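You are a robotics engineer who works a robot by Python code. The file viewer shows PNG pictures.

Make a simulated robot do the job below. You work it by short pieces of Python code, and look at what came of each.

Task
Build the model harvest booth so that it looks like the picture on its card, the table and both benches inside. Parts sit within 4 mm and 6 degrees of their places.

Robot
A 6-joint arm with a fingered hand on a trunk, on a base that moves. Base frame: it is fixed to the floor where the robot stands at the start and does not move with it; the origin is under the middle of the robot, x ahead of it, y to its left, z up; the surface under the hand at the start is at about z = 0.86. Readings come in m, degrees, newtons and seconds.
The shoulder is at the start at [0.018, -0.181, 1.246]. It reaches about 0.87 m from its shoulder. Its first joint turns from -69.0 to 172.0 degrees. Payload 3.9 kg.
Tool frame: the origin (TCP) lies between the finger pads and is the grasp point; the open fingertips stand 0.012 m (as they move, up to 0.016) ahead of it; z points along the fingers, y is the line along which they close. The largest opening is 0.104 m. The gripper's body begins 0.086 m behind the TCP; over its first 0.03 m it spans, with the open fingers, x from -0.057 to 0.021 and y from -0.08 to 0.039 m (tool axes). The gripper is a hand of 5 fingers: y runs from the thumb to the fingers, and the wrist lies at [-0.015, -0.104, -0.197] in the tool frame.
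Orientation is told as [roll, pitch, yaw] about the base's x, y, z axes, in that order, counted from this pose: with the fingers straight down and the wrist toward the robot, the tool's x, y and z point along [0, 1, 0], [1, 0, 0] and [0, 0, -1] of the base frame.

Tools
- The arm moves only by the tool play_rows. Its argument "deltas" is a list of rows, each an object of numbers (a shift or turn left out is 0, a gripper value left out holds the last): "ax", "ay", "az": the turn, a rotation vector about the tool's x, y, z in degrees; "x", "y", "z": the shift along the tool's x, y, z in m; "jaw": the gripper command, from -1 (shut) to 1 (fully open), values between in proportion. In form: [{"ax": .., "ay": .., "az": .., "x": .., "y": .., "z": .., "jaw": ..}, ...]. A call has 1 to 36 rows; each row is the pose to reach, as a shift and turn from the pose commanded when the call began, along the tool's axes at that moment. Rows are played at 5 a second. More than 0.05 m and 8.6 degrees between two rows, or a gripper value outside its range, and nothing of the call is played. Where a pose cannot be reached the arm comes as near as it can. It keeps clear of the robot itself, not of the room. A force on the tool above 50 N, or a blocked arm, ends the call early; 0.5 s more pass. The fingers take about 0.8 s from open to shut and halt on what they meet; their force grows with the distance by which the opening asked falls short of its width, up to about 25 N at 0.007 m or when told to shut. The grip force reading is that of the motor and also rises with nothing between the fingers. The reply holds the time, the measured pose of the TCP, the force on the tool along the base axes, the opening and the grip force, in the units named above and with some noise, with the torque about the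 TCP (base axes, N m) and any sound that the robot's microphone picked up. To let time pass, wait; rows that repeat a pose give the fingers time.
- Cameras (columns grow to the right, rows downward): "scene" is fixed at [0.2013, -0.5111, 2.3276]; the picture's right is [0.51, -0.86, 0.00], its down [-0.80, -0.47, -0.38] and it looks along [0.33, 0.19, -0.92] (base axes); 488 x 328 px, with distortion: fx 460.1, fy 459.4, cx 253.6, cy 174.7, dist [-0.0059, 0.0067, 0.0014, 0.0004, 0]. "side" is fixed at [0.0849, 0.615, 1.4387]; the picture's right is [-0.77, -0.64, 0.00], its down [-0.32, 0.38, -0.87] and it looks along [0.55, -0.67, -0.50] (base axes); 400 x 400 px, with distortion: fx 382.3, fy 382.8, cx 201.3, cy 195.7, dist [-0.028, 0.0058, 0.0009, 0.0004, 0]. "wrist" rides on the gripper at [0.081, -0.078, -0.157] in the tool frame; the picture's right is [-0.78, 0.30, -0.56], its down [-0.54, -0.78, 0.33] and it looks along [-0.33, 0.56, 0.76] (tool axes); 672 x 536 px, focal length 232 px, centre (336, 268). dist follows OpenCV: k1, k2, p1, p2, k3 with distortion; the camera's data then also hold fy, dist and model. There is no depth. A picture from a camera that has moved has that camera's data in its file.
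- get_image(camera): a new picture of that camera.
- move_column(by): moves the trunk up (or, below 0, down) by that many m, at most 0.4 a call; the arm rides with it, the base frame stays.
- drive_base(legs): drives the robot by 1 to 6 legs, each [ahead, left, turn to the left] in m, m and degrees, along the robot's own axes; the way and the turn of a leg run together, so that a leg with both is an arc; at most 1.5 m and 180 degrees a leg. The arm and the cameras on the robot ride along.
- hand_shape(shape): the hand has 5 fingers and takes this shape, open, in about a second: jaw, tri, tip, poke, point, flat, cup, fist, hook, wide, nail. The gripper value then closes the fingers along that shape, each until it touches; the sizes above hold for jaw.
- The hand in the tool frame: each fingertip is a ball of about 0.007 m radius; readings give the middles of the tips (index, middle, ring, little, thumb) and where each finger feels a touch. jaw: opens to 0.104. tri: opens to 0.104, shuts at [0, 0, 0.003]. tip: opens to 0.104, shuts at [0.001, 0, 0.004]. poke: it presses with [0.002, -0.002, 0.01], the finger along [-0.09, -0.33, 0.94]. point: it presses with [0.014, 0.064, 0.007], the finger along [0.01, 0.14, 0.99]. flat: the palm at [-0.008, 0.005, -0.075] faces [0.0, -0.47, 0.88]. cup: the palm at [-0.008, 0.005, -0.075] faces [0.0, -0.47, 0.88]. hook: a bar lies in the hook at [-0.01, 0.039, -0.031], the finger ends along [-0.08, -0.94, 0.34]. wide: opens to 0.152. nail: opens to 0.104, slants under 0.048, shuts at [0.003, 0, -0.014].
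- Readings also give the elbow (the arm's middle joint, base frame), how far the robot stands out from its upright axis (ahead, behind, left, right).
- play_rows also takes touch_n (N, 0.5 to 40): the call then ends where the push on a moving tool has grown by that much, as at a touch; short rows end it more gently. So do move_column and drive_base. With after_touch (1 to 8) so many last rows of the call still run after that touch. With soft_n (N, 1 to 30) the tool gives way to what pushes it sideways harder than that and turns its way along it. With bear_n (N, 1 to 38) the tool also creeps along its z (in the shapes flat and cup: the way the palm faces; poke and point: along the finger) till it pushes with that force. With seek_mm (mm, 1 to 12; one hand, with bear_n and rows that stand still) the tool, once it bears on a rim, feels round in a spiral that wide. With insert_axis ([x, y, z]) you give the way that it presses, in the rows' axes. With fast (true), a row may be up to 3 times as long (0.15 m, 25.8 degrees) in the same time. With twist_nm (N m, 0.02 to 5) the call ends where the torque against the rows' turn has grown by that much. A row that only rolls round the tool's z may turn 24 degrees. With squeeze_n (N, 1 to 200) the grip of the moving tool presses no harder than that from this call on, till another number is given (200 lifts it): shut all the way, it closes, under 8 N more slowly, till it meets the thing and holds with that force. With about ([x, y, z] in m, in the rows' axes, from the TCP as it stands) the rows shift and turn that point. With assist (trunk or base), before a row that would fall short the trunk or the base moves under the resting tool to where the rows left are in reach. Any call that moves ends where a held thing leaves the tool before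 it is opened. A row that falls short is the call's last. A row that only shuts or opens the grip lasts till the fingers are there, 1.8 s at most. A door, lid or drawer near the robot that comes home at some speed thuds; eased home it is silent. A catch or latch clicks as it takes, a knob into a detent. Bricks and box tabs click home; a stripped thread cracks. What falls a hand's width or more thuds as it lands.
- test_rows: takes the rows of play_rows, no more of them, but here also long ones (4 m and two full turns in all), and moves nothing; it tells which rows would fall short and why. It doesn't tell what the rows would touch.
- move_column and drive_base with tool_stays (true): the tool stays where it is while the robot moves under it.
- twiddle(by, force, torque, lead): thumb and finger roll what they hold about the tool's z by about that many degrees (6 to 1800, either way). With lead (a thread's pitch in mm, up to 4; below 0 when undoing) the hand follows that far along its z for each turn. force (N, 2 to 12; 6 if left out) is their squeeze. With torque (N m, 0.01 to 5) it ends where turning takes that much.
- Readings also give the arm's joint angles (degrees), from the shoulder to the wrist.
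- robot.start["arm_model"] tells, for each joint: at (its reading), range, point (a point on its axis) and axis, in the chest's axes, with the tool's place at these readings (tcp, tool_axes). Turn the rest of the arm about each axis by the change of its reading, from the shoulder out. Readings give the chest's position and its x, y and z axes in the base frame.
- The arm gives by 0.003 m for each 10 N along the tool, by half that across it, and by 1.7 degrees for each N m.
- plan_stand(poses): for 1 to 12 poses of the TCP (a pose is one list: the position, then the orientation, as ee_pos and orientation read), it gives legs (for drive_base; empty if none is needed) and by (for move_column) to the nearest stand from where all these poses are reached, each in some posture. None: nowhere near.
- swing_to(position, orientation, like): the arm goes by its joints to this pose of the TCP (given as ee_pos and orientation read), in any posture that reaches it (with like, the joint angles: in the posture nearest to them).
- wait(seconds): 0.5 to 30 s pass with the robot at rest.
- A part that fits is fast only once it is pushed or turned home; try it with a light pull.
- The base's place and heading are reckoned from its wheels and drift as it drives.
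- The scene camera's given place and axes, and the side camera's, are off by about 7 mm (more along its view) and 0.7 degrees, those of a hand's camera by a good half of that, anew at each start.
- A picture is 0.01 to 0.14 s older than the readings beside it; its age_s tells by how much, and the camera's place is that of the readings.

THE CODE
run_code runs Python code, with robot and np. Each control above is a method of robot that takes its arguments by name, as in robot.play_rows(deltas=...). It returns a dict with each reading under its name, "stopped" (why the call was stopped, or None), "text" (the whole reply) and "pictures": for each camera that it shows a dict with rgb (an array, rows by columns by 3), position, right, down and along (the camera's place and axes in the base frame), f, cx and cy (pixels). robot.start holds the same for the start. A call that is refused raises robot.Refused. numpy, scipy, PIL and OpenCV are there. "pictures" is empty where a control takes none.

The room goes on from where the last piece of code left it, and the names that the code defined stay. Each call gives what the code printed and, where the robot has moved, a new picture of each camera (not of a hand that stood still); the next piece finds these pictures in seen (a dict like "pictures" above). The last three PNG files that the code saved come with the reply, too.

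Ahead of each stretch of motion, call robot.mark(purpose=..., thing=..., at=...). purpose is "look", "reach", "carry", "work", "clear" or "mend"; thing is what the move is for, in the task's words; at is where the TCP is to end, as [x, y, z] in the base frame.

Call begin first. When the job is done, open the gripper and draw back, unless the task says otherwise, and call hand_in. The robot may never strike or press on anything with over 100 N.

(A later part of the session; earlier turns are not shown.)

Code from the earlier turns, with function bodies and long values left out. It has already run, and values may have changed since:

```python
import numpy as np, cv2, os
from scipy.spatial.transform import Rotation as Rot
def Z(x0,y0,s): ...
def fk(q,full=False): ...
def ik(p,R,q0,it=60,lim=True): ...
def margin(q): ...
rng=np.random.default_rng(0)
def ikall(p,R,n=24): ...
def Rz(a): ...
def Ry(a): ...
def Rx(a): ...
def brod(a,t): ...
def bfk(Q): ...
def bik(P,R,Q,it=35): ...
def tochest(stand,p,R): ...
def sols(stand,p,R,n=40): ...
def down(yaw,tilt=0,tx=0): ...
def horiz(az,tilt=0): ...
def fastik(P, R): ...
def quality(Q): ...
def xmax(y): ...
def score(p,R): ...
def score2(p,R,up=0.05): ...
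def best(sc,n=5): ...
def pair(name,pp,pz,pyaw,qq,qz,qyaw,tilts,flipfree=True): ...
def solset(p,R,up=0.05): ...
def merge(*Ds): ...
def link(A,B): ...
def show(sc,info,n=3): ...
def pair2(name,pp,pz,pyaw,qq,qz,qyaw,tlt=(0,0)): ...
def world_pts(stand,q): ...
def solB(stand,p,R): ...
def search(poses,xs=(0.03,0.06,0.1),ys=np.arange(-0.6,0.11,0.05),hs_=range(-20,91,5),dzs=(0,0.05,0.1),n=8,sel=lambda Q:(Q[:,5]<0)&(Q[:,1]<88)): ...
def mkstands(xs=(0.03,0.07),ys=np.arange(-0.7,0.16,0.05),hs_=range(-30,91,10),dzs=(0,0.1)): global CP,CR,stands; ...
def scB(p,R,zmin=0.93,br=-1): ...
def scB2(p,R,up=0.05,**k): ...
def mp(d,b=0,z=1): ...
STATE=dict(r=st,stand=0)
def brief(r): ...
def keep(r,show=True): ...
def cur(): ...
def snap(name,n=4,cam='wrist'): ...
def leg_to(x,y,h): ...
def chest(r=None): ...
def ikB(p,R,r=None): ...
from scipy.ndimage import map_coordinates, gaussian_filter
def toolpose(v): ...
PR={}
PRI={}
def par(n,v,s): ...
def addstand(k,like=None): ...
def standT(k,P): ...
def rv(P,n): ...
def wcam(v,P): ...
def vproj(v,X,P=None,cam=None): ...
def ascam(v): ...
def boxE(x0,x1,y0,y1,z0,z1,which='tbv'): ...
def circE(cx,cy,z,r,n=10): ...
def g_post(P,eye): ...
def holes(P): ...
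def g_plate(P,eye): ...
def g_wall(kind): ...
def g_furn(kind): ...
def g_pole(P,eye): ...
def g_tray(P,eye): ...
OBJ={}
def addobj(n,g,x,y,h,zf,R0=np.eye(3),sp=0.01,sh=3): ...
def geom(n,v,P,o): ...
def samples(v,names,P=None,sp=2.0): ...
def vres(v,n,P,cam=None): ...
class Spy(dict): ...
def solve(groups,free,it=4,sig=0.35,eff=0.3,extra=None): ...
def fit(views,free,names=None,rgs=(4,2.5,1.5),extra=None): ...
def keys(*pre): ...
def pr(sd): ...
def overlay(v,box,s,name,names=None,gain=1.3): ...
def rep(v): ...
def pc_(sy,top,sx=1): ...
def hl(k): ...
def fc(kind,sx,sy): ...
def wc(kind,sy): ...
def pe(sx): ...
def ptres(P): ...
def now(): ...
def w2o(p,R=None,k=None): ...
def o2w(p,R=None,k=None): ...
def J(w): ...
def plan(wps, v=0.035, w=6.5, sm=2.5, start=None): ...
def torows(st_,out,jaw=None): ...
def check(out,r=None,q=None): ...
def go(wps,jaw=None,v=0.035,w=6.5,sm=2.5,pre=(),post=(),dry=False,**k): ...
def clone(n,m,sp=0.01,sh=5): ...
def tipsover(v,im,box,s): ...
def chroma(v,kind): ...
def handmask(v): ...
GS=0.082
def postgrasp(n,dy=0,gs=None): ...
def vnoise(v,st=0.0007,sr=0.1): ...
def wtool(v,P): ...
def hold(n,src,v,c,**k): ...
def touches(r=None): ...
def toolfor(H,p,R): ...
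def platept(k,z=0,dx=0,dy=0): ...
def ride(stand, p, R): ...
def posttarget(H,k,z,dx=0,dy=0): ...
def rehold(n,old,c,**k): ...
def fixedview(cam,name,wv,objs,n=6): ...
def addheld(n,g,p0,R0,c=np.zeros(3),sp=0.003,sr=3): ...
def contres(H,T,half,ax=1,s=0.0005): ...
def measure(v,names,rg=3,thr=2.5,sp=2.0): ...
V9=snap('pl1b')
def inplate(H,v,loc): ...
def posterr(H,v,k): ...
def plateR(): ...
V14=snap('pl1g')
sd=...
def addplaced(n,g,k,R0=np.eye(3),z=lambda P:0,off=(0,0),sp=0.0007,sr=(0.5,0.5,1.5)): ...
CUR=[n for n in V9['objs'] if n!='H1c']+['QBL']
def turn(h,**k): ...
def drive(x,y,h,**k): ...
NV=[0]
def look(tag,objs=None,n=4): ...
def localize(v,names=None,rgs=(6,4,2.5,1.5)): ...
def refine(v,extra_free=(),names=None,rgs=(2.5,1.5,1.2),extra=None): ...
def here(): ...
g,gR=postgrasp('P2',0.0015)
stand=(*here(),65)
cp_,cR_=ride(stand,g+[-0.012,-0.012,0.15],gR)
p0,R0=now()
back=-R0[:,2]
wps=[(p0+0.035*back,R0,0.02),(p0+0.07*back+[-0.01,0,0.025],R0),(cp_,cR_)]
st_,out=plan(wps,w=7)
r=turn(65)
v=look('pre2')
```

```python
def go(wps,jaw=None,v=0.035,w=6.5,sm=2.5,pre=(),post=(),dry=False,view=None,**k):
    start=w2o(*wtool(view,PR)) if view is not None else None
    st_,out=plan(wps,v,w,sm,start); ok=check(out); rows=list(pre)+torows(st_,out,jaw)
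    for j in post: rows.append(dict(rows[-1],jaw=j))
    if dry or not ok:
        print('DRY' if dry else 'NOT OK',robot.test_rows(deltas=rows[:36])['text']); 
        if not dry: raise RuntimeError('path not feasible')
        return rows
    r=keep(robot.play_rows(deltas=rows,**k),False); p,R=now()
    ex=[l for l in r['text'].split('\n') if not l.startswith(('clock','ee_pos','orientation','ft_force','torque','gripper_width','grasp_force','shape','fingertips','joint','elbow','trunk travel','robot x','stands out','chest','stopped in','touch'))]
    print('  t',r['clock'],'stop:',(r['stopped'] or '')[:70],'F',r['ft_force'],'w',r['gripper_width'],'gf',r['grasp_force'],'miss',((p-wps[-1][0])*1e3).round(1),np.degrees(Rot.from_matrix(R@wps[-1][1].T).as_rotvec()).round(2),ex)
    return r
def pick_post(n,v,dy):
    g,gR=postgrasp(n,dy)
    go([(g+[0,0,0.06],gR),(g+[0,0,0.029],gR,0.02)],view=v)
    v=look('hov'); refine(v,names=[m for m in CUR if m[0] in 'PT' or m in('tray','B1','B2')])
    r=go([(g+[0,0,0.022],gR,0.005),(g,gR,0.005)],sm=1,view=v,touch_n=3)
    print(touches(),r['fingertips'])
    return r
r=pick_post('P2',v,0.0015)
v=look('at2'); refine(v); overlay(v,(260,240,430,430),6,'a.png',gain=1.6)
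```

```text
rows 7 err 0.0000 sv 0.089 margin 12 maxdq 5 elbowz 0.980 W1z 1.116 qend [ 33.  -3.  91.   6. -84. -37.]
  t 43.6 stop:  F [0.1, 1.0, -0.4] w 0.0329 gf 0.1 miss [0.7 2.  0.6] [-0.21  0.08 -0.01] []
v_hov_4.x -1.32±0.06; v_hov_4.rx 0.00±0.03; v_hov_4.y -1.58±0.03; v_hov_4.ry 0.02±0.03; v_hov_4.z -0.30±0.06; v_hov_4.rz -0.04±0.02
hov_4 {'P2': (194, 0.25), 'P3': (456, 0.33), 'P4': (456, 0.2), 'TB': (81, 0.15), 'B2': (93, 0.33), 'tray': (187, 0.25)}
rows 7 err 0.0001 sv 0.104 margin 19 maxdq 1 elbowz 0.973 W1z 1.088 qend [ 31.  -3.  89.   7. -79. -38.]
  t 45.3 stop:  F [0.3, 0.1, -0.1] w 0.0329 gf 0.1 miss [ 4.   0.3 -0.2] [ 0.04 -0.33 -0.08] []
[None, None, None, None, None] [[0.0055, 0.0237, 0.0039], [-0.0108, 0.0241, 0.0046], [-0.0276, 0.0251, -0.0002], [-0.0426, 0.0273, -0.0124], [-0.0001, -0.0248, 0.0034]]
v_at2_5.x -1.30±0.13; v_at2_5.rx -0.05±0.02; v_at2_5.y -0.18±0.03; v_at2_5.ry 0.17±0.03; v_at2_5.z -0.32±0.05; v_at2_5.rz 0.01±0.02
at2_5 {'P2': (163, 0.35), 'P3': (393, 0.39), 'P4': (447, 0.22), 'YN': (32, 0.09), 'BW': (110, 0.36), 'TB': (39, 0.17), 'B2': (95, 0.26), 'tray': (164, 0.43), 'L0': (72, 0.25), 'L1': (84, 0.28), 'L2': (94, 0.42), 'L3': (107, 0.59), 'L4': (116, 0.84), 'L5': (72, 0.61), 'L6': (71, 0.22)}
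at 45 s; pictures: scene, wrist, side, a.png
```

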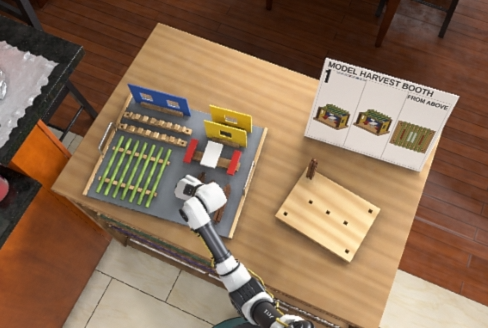

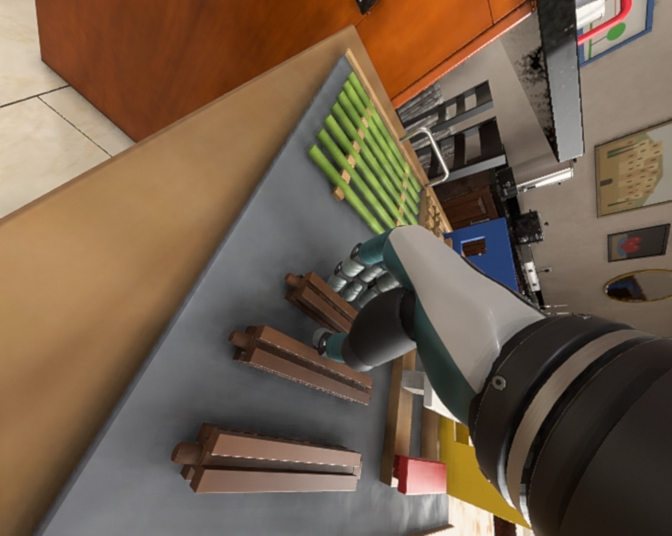

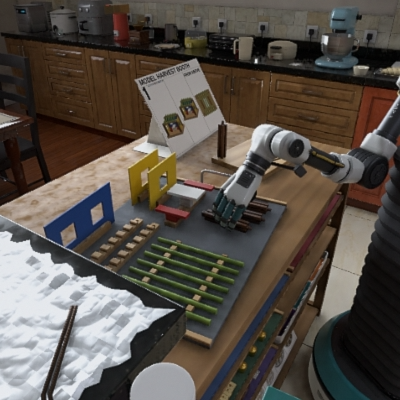

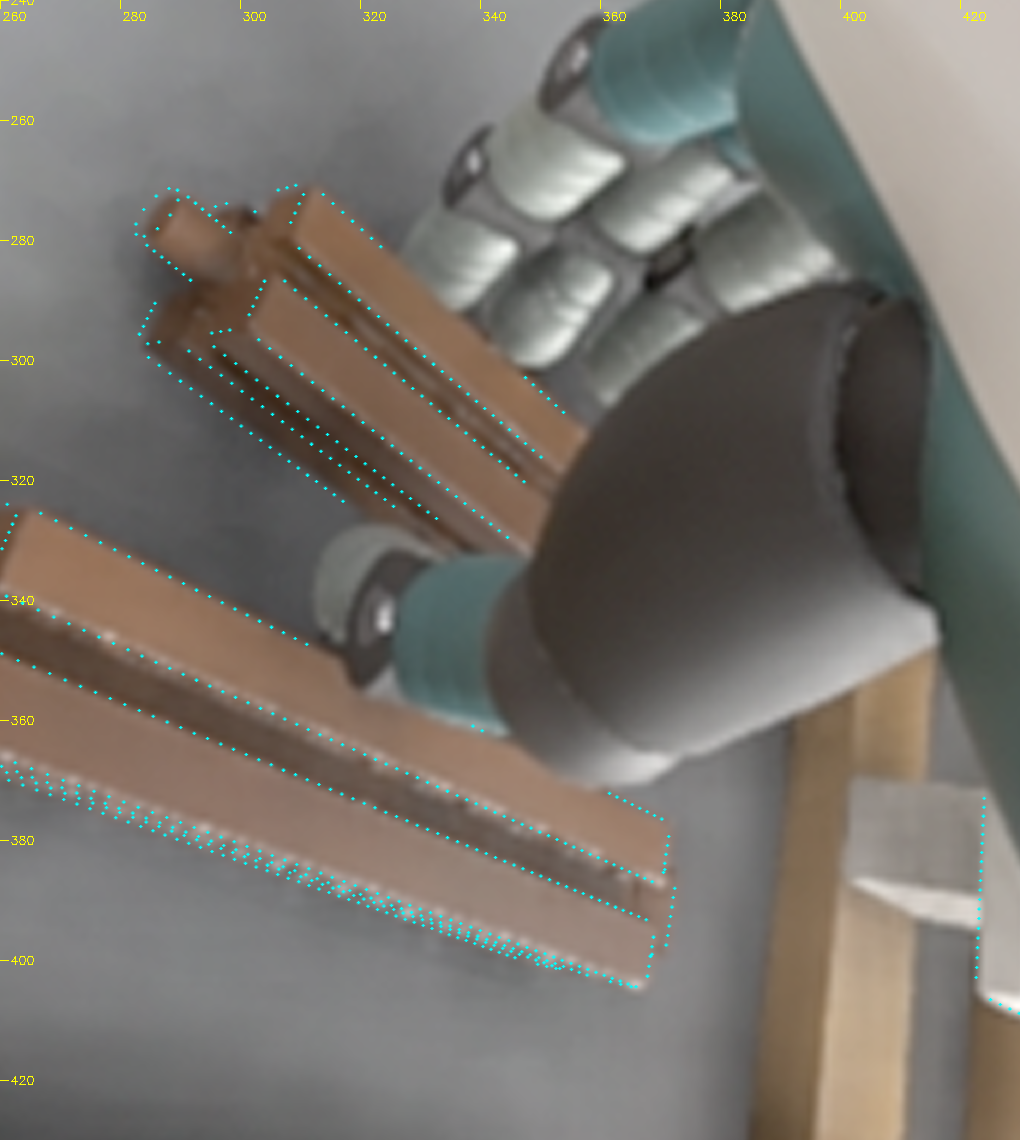

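```python
_go=go
def go(wps,**k):
    r=_go(wps,**k)
    if not k.get('dry'):
        STATE['pred']=(STATE['stand'],wps[-1][0],wps[-1][1]) if (r['stopped'] is None and k.get('view') is not None and np.linalg.norm(r['ft_force'])<2.5) else None
    return r
def look(tag,objs=None,n=4):
    NV[0]+=1; v=snap('%s_%d'%(tag,NV[0]),n); v['objs']=list(objs or CUR); v['tp']=toolpose(v); vnoise(v,0.001,0.1)
    pd=STATE.get('pred')
    if pd and pd[0]==STATE['stand']:
        e=pd[1]-v['tp'][0]
        if np.abs(e).max()<0.006:
            for a,x in zip('xyz',e): PR[v['nz']+'.'+a]=0.7*x; PRI[v['nz']+'.'+a]=(0.6*x,0.001)
    return v
def localize(v,names=None,rgs=(6,4,2.5,1.5)):
    names=[n for n in (names or v['objs']) if n[0]!='H']
    fit([v],keys('st%d'%v['stand']),names=names,rgs=rgs); sd=fit([v],keys('st%d'%v['stand'])+keys(v['nz']),names=names,rgs=(1.5,1.5))
    pr({k:s for k,s in sd.items() if k[:2]=='st' or k[-2:]=='.z'}); rep(v)
def refine(v,extra_free=(),names=None,rgs=(3,2,1.5,1.2),extra=None,quiet=False):
    sd=fit([v],keys(v['nz'])+list(extra_free),names=names,rgs=rgs,extra=extra); n=v['nz']
    print(v['name'],'dp',(np.array([PR[n+'.'+a] for a in 'xyz'])*1e3).round(1),'dr',np.array([PR[n+'.r'+a] for a in 'xyz']).round(2))
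    if extra_free: pr({k:sd[k] for k in extra_free})
    if not quiet: rep(v)
def rep(v): print('   res',' '.join('%s:%d/%.2f'%(n,len(m['ei']),np.median(np.abs(vres(v,n,PR)))) for n,m in v['M'].items() if len(m['ei']) and n in v['objs'] and n[0]!='L'))
def grip_post(n,H):
    r=keep(robot.play_rows(deltas=[dict(jaw=-1)],squeeze_n=22),False); T=touches(); print('grip',r['gripper_width'],r['grasp_force'],r['ft_force'],T)
    assert T[0] is not None and T[4] is not None
    CUR.remove(n); v=look('grip'); refine(v,names=[m for m in CUR if m[0] in 'PT' or m in('tray','B1','B2')],rgs=(5,3,2,1.5),quiet=True)
    hold(H,n,v,np.array([0,0,GS])); PR[H+'.rz']=3; v['objs'].append(H)
    sd=fit([v],keys(H),names=[H],rgs=(5,3,2,1.5),extra=contres(H,T,0)); pr(sd); rep(v); return v
v=grip_post('P2','H2'); overlay(v,(260,240,430,430),6,'a.png',gain=1.6)
def carry_post(H,k,h,v,dz=0.088,dx=-0.045,dy=-0.01,dry=False):
    stand=(*here(),h); pp,RR=posttarget(H,k,dz,dx,dy); cp_,cR_=ride(stand,pp,RR); p0,R0=now()
    print('radius',np.linalg.norm(pp[:2]-stand[:2]),solB(stand,*posttarget(H,k,0)))
    wps=[(p0+[-0.002,0,0.014],R0,0.014),(p0+[-0.015,0,0.065],R0),(cp_,cR_)]
    a,B=OBJ[H]['loc'](PR); st_,out=plan(wps,w=7); print('tip',np.array([p+R@(a+B@[0,0,-0.012]) for p,R,_ in out])[::3].round(3).tolist())
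    if dry: return check(out)
    robot.mark(purpose='carry',thing='post',at=posttarget(H,k,0)[0].tolist())
    r=go(wps,w=7); assert r['stopped'] is None and touches()[4] is not None
    return turn(h)
carry_post('H2','BR',8,v,dx=-0.06,dy=0.0,dry=True)
```

```text
grip 0.015 22.5 [0.3, -0.1, 0.8] [[0.007, 0.0071, 0.0054], None, [-0.0276, 0.0051, 0.0015], None, [-0.0013, -0.015, 0.0034]]
grip_6 dp [-2.5 -0.3 -0.1] dr [-0.02  0.09  0.02]
H2.x 0.86±0.44; H2.rx 2.35±0.89; H2.y -2.23±0.37; H2.ry -0.17±0.70; H2.z -5.61±0.89; H2.rz 1.22±0.41
   res P3:465/0.43 P4:509/0.22 TB:48/0.15 B2:99/0.30 tray:175/0.31 H2:94/0.38
radius 0.6408207783098214 (array([ 35.7294,  16.5738,   0.    ,  69.0927,  77.3824, -50.8758,  17.2902]), np.float64(0.05360171762811104), np.float64(39.5737757640712))
tip [[0.633, -0.068, 0.888], [0.62, -0.069, 0.941], [0.611, -0.073, 0.94], [0.594, -0.073, 0.934], [0.569, -0.068, 0.935], [0.538, -0.058, 0.944], [0.52, -0.05, 0.955]]
rows 19 err 0.0001 sv 0.070 margin 19 maxdq 7 elbowz 0.974 W1z 1.091 qend [ 26.  20.  99.  65. -55.  43.]
at 46 s; pictures: scene, wrist, side, a.png
```

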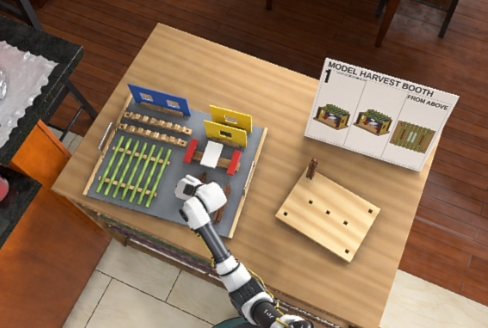

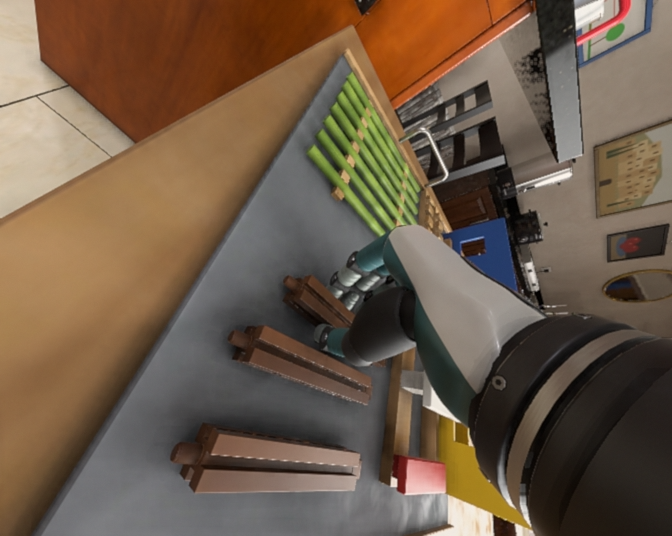

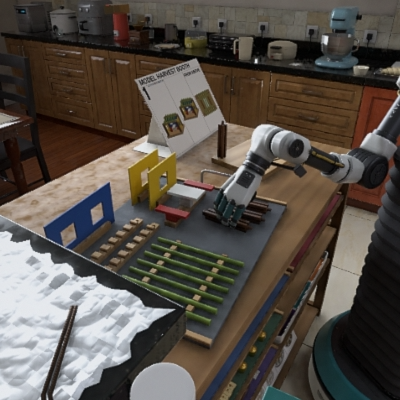

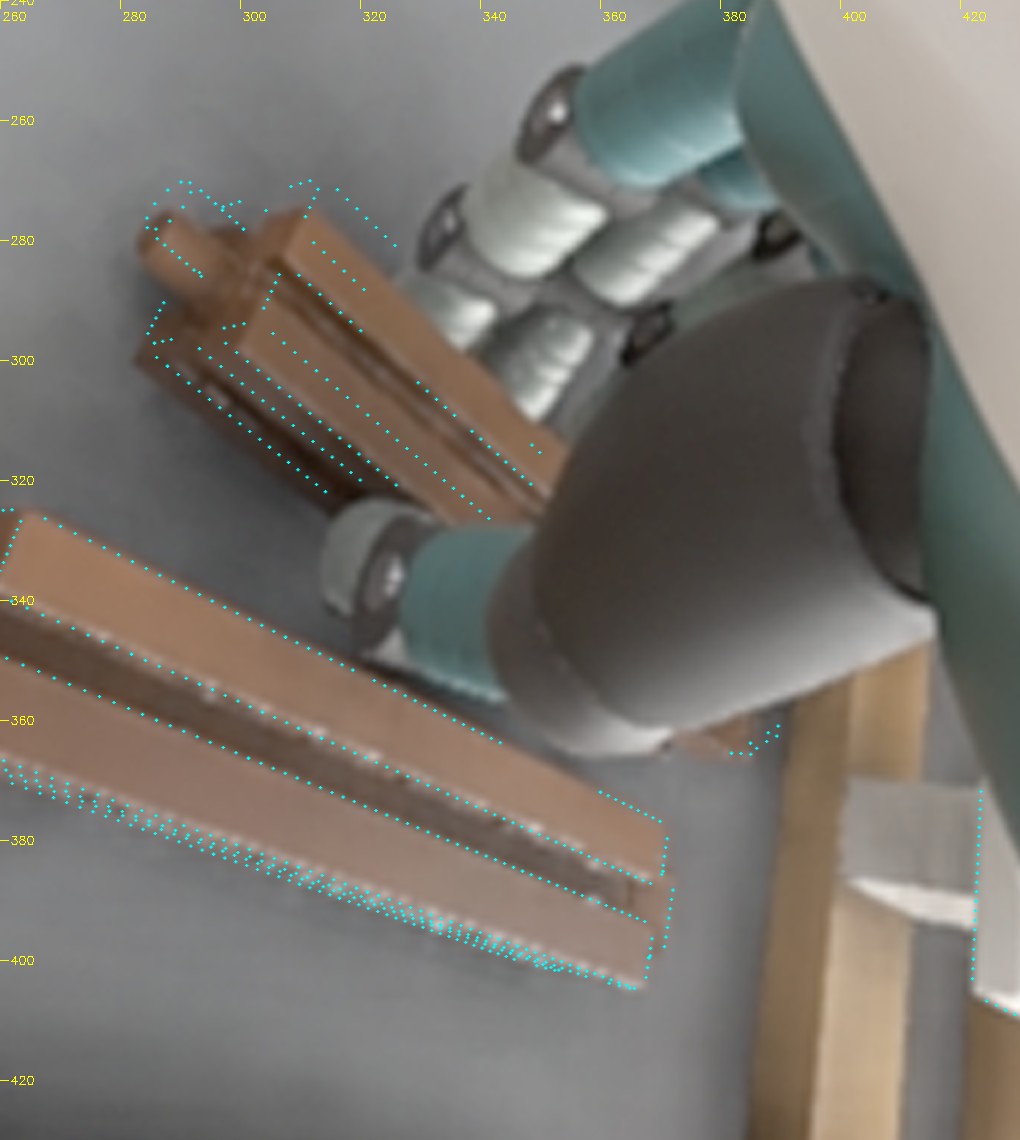

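```python
def escore(v,names):
    tot=0;cnt=0
    Sm=samples(v,names,sp=2.0)
    for n,s in Sm.items():
        if len(s['u'])==0: continue
        img=v['gr'] if OBJ[n]['g'] is g_pole else v['sm']
        nr=np.c_[-s['d'][:,1],s['d'][:,0]]
        a=s['u']+0.6*nr;b=s['u']-0.6*nr
        g=np.linalg.norm(np.stack([map_coordinates(img[...,c],[a[:,1],a[:,0]],order=1)-map_coordinates(img[...,c],[b[:,1],b[:,0]],order=1) for c in range(3)],-1),axis=1)/np.sqrt(3)
        tot+=np.sqrt(np.minimum(g,30)).sum();cnt+=len(g)
    return tot/max(cnt,1)
def multifit(views,names,free,spread,n=14,extra=None,rgs=(2.5,1.5)):
    x0={k:PR[k] for k in free}; best_=None
    for i in range(n):
        for k in free: PR[k]=x0[k]+(0 if i==0 else rng.normal()*spread.get(k.split('.')[1],0))
        try: fit(views,free,names=names,rgs=rgs,extra=extra)
        except Exception as e: continue
        sc=np.mean([escore(v,[m for m in names if m in v['objs']]) for v in views])-0.004*sum(((PR[k]-PRI[k][0])/PRI[k][1])**2 for k in free)
        if best_ is None or sc>best_[0]: best_=(sc,{k:PR[k] for k in free})
    PR.update(best_[1]); sd=fit(views,free,names=names,rgs=(1.5,1.2),extra=extra); print('   score %.2f'%best_[0],end=' '); pr(sd)
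HS_=dict(x=0.0015,y=0.0015,z=0.001,rx=1.5,ry=1.5,rz=2)
for k in keys('H2'): PR[k]=0
multifit([v],['H2'],keys('H2'),HS_,extra=contres('H2',touches(),0)); rep(v)
overlay(v,(260,240,430,430),6,'a.png',gain=1.6)
r=carry_post('H2','BR',8,v,dx=-0.06,dy=0.0)
def held_look(H,Hn,tag,first=False,names=None):
    v=look(tag,CUR+[Hn]); rehold(Hn,H,np.array([0,0,GS]),sp=0.002 if first else 0.001,sr=3 if first else 1)
    st_=[n for n in CUR if n[0] in 'QPT' or n in('plate','B1','B2','tray')]
    if first: localize(v,st_)
    else: refine(v,names=st_,quiet=True)
    multifit([v],[Hn],keys(Hn),HS_,n=12 if first else 4,extra=contres(Hn,touches(),0)); return v
v=held_look('H2','H2b','pl2',True); overlay(v,(200,230,480,536),3.6,'b.png',gain=1.4); posterr('H2b',v,'BR')
```

```text
score 3.43 H2.x 1.69±0.37; H2.rx -1.74±0.64; H2.y -2.38±0.35; H2.ry -0.65±0.49; H2.z 0.50±0.70; H2.rz 2.58±0.33
   res P3:465/0.43 P4:509/0.22 TB:48/0.15 B2:99/0.30 tray:175/0.31 H2:115/0.13
radius 0.6416517762393248 (array([ 39.6751,  18.1326,   0.    ,  62.0369,  83.6826, -55.7088,  10.5018]), np.float64(0.05023636086086703), np.float64(41.13264046013318))
tip [[0.634, -0.069, 0.883], [0.621, -0.07, 0.935], [0.611, -0.073, 0.935], [0.594, -0.072, 0.93], [0.568, -0.067, 0.932], [0.538, -0.057, 0.943], [0.52, -0.05, 0.955]]
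rows 19 err 0.0001 sv 0.070 margin 19 maxdq 7 elbowz 0.974 W1z 1.091 qend [ 28.  22.  95.  74. -57.  37.]
  t 50.6 stop:  F [-0.8, -0.4, -0.5] w 0.0121 gf 21.6 miss [-0.6 -0.1  0.8] [0.22 0.27 0.22] []
stopped: None | clock=53.6 ee_pos=[0.7352, -0.6024, 1.0462] orient=[75.5, -2.0, 0.1] ft_for=[0.1, 0.0, 0.0] torque=[0.0, 0.02, 0.01] grippe=0.0121 grasp_=21.6 joint=[28.1, 21.6, 0.0, 96.1, 72.5, -57.4, 38.2] robot=[0.103, -0.5285, 8.3]
    touch: [[0.003, 0.0081, 0.0027], [-0.0106, 0.0076, 0.0026], [-0.0259, 0.0062, 0.0058], -, [-0.0002, -0.0126, 0.0025]]
st4.x 0.17±1.13; st4.y 6.52±1.01; st4.h 0.76±0.10; v_pl2_7.z -1.05±0.28
   res P3:218/0.58 P4:301/0.29 plate:185/0.12 TB:56/0.21 B1:21/1.07 B2:56/0.42 tray:255/0.35 QBL:169/0.52
   score 2.98 H2b.x 1.19±0.66; H2b.rx 0.21±0.61; H2b.y 1.32±0.38; H2b.ry 3.69±1.06; H2b.z -0.19±0.79; H2b.rz -1.50±0.66
tip err mm [-55.87  19.27  77.36] rot [ 3.99 -1.09  1.78]
at 54 s; pictures: scene, wrist, side, a.png, b.png
```

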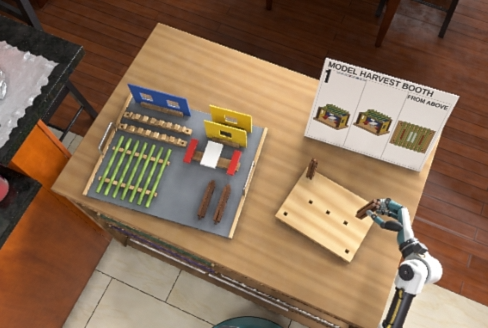

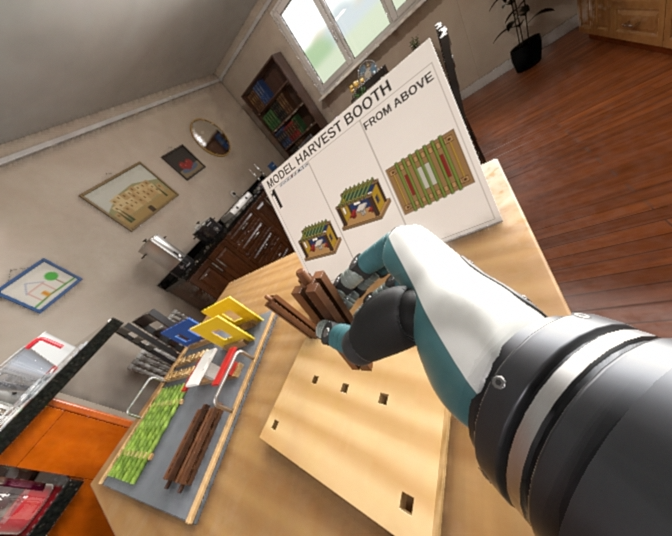

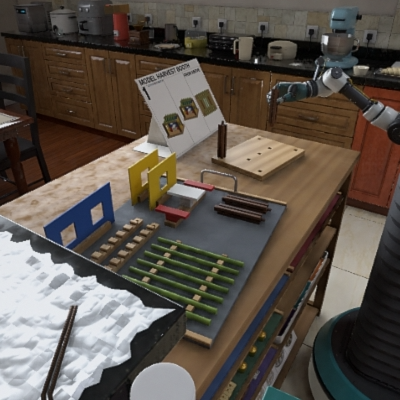

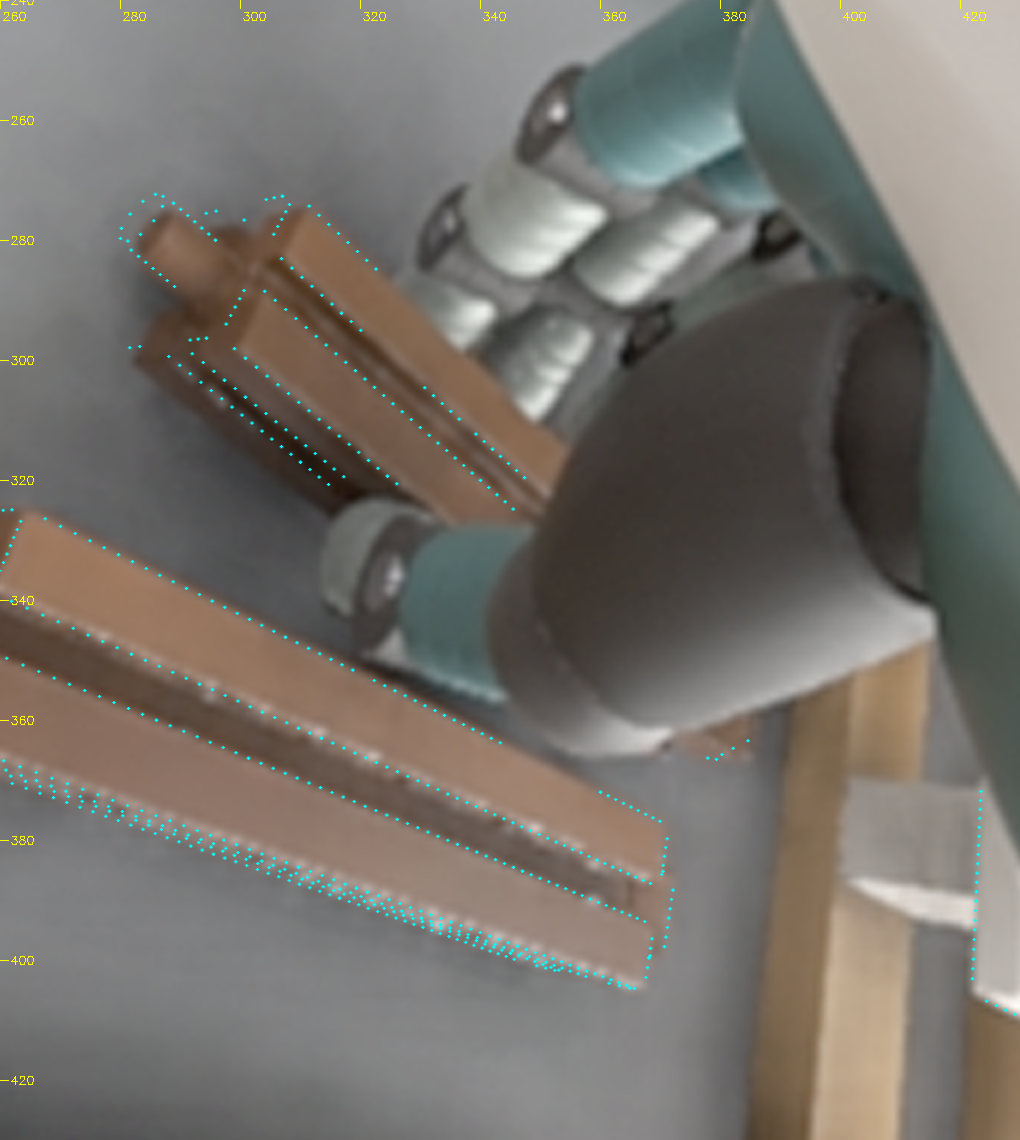

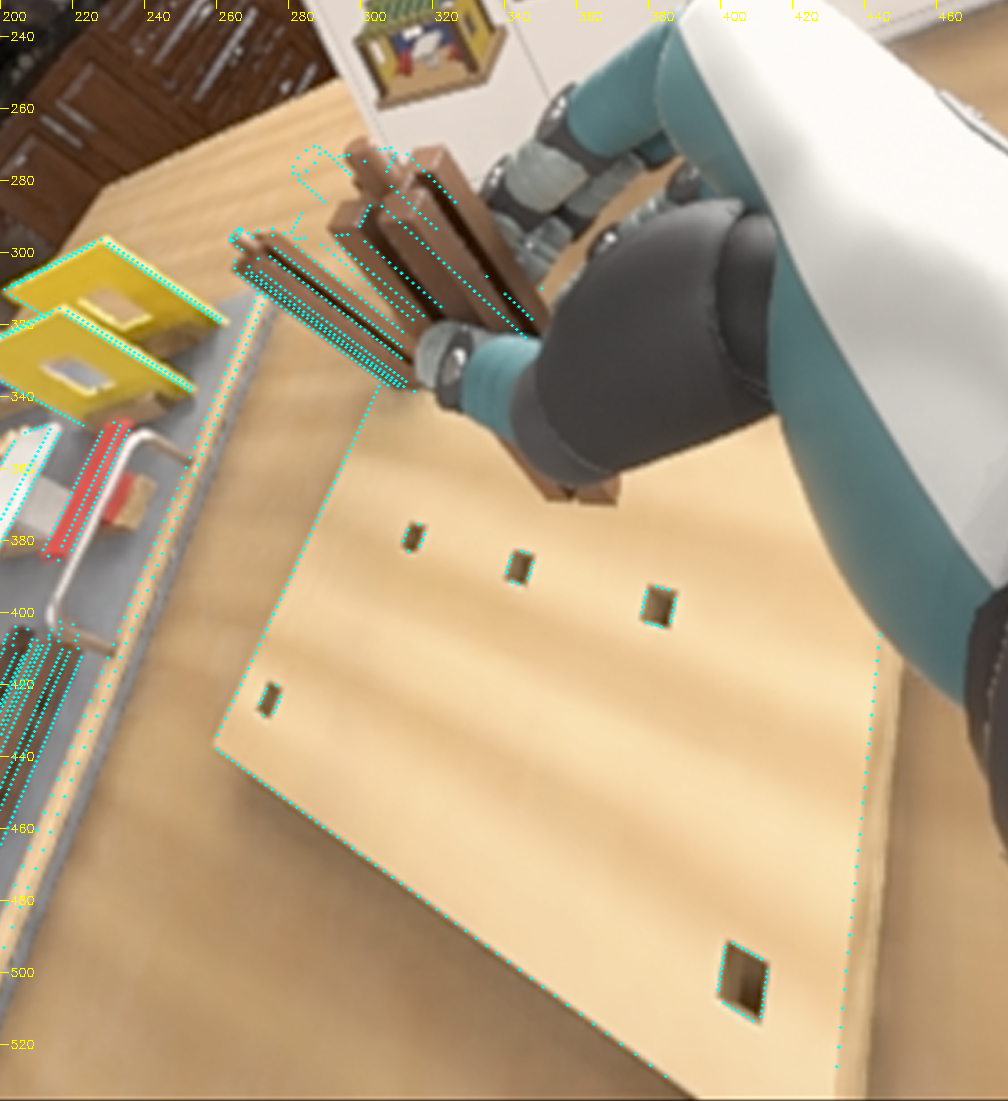

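```python
def seedheld(H,items,extra=None):
    # items: (view, local point, uv)
    def f(P):
        r=[]
        for vv_,loc,u in items:
            p,R=OBJ[H]['pose'](P,vv_); r+=list((vproj(vv_,p+R@np.array(loc),P)-u)/0.7)
        return np.r_[r,extra(P)] if extra else np.array(r)
    solve([],keys(H),it=6,extra=f); print('seed res',f(PR).round(1))
for k in keys('H2b'): PR[k]=0; PRI[k]=(0,0.004 if len(k)==5 else 15)
z=Z(200,230,3.6); w2=0.011
# local x faces the palm, local y the fingers
seedheld('H2b',[(v,[w2,w2,0.12],z(443,147)),(v,[w2,-w2,0.12],z(378,228)),(v,[-w2,-w2,0.12],z(330,222)),(v,[w2,-w2,0],z(617,503)),(v,[-w2,-w2,0],z(550,499))],contres('H2b',touches(),0))
Dv=fixedview('side','D2b',v,['H2b','plate','QBL']); Sv=fixedview('scene','S2b',v,['H2b','plate','QBL'])
a,B=OBJ['H2b']['loc'](PR); rehold('H2c','H2b',np.array([0,0,GS]),sp=0.002,sr=3)
for u in (v,Dv,Sv): u['objs']=[n for n in u['objs'] if n!='H2b']+['H2c']
multifit([v],['H2c'],keys('H2c'),dict(x=.0007,y=.0007,z=.0007,rx=1,ry=1,rz=1),n=6,extra=contres('H2c',touches(),0)); posterr('H2c',v,'BR'); print(OBJ['H2c']['loc'](PR))
overlay(v,(270,255,430,400),7,'a.png',gain=1.4); overlay(Dv,(245,65,315,145),13,'b.png',gain=1.7); overlay(Sv,(340,185,420,250),13,'c.png')
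for h in (8,): print(solB((*here(),h),*posttarget('H2c','BR',0)),solB((*here(),h),*posttarget('H2c','BR',0.05)))
print(STATE['r']['fingertips'])
```

```text
seed res [-0.7  0.8  3.7 -0.2 -4.6 -0.3 -0.1  3.7  0.9 -3.1 -1.2]
   score 4.56 H2c.x 0.46±0.25; H2c.rx 10.88±0.48; H2c.y -0.84±0.26; H2c.ry 4.40±0.27; H2c.z -1.51±0.55; H2c.rz -4.77±0.26
tip err mm [-66.39  29.03  74.73] rot [11.29  5.04  8.61]
(array([-0.0724, -0.012 ,  0.04  ]), array([[-0.4406, -0.0769,  0.8944],
       [ 0.0759,  0.9896,  0.1225],
       [-0.8945,  0.1219, -0.4302]]))
(array([ 31.4721,  14.5973,   0.    ,  80.6074,  60.1289, -50.1705,  23.2866]), np.float64(0.06367569011983554), np.float64(37.597278565525706)) (array([ 33.293 ,  15.1872,   0.    ,  86.3189,  55.9878, -54.5853,  30.9343]), np.float64(0.07098383904953523), np.float64(38.18724746764681))
[[0.0029, 0.0126, 0.0043], [-0.0096, 0.0134, 0.0033], [-0.0287, 0.0076, -0.0004], [-0.0435, 0.0092, -0.0125], [0.0004, -0.0182, 0.0026]]
at 54 s; pictures: a.png, b.png, c.png
```

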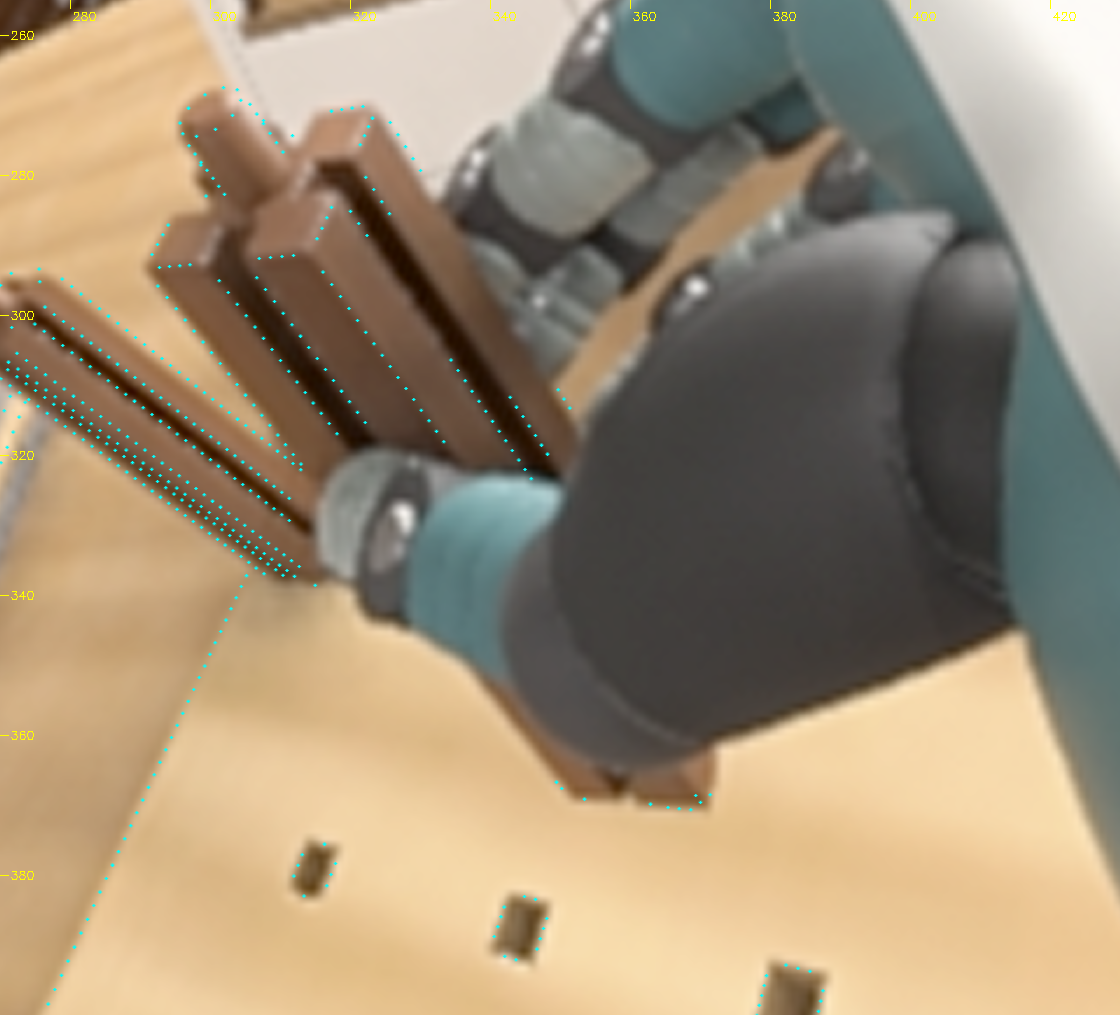

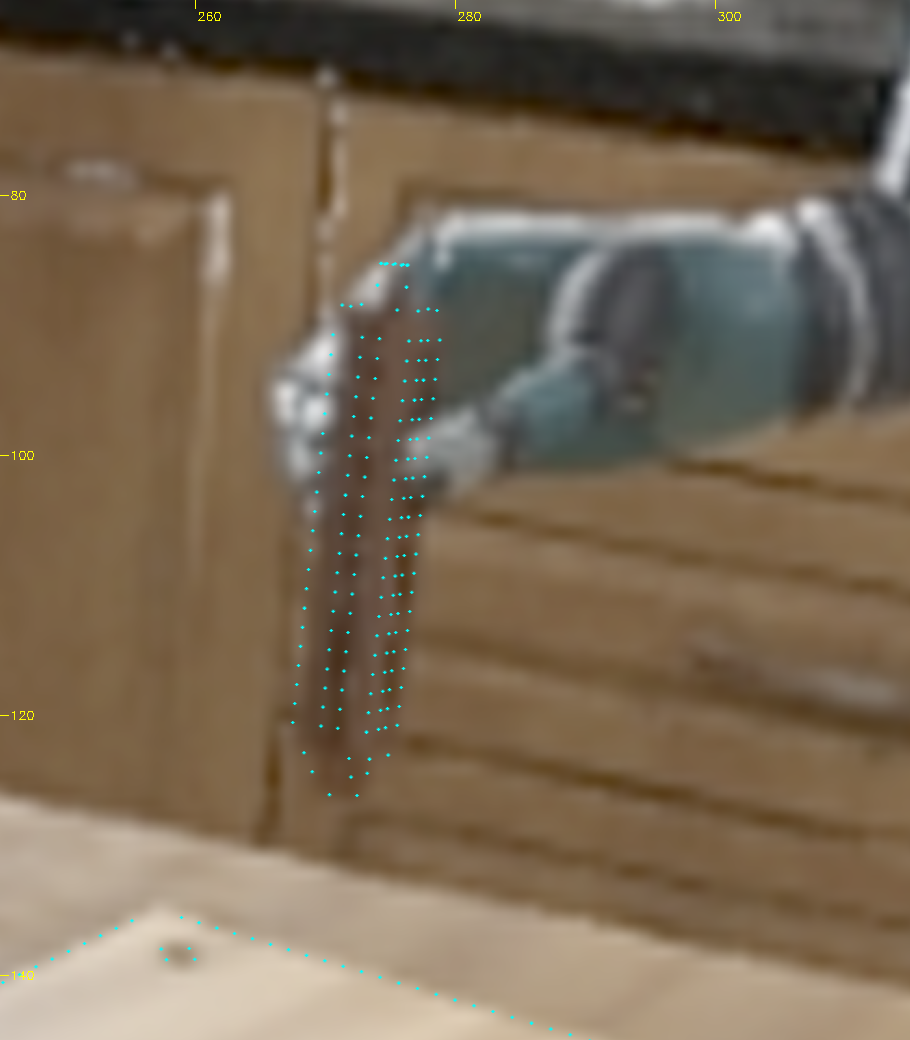

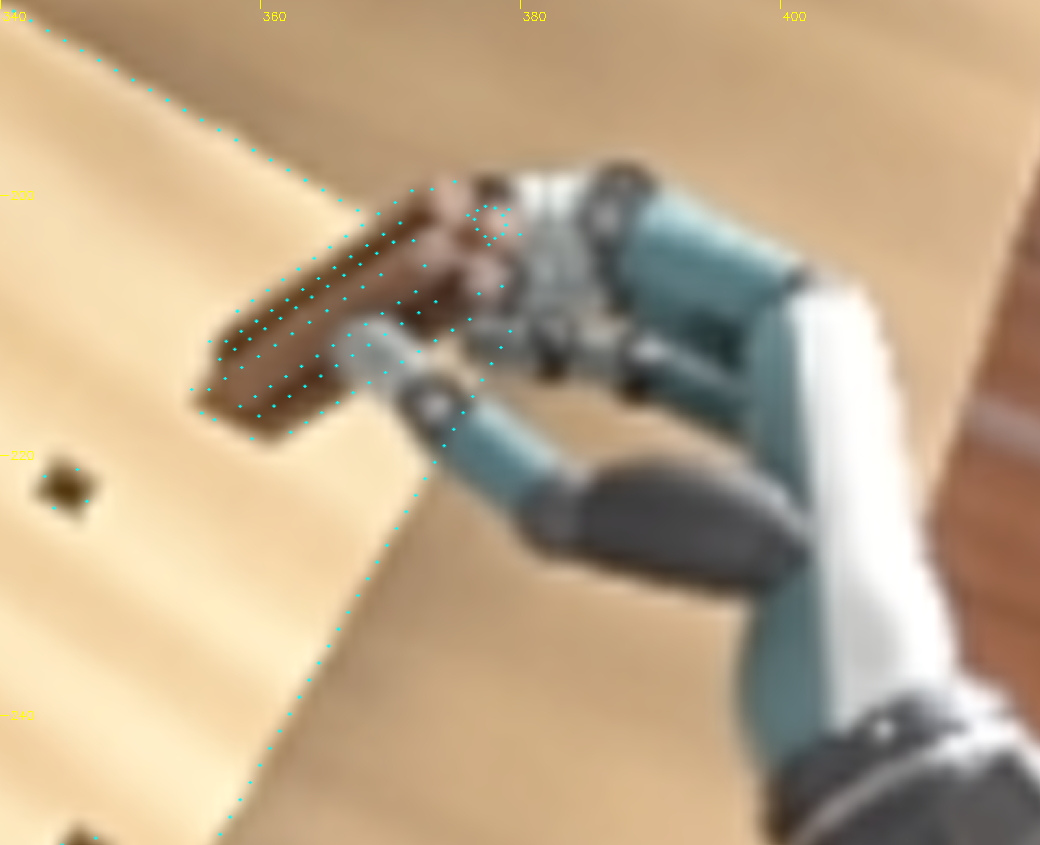

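```python
PRI['plate.hw']=(0.012,0.0001); PR['plate.hw']=0.012
def to_hole(H,k,v,Hn):
    tp,tR=posttarget(H,k,0.0113+0.007)
    go([(tp+[0,0,0.022],tR),(tp,tR,0.012)],v=0.025,w=5,view=v)
    v=look('ov',CUR+[Hn]); rehold(Hn,H,np.array([0,0,GS]),sp=0.001,sr=1.5)
    refine(v,names=['plate']+[n for n in CUR if n[0]=='Q'],quiet=True)
    multifit([v],[Hn],keys(Hn),dict(x=.0007,y=.0007,z=.0007,rx=1,ry=1,rz=1),n=6,extra=contres(Hn,touches(),0)); rep(v)
    e=posterr(Hn,v,k); return v,e
v,e=to_hole('H2c','BR',v,'H2d')
Dv=fixedview('side','D2d',v,['H2d','plate','QBL']); Sv=fixedview('scene','S2d',v,['H2d','plate','QBL'])
overlay(v,(270,255,430,400),7,'a.png',gain=1.4); overlay(Sv,(345,180,415,240),14,'c.png')
```

```text
rows 8 err 0.0001 sv 0.066 margin 39 maxdq 4 elbowz 0.984 W1z 1.079 qend [ 32.  16.  83.  59. -51.  27.]
  t 55.7 stop:  F [0.1, 0.6, -0.7] w 0.0126 gf 22.3 miss [ 0.6 -0.2  2.3] [-0.08 -0.14 -0.17] []
ov_8 dp [-1.   0.1 -0.8] dr [-0.09  0.15 -0.01]
   score 3.78 H2d.x -0.80±0.39; H2d.rx 0.92±0.56; H2d.y -0.89±0.28; H2d.ry -1.75±0.69; H2d.z 0.20±0.50; H2d.rz -5.43±0.49
   res plate:201/0.16 QBL:263/0.54 H2d:106/0.24
tip err mm [ 5.99 -4.37  8.03] rot [-2.64 -4.31  2.77]
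at 56 s; pictures: scene, wrist, side, a.png, c.png
```

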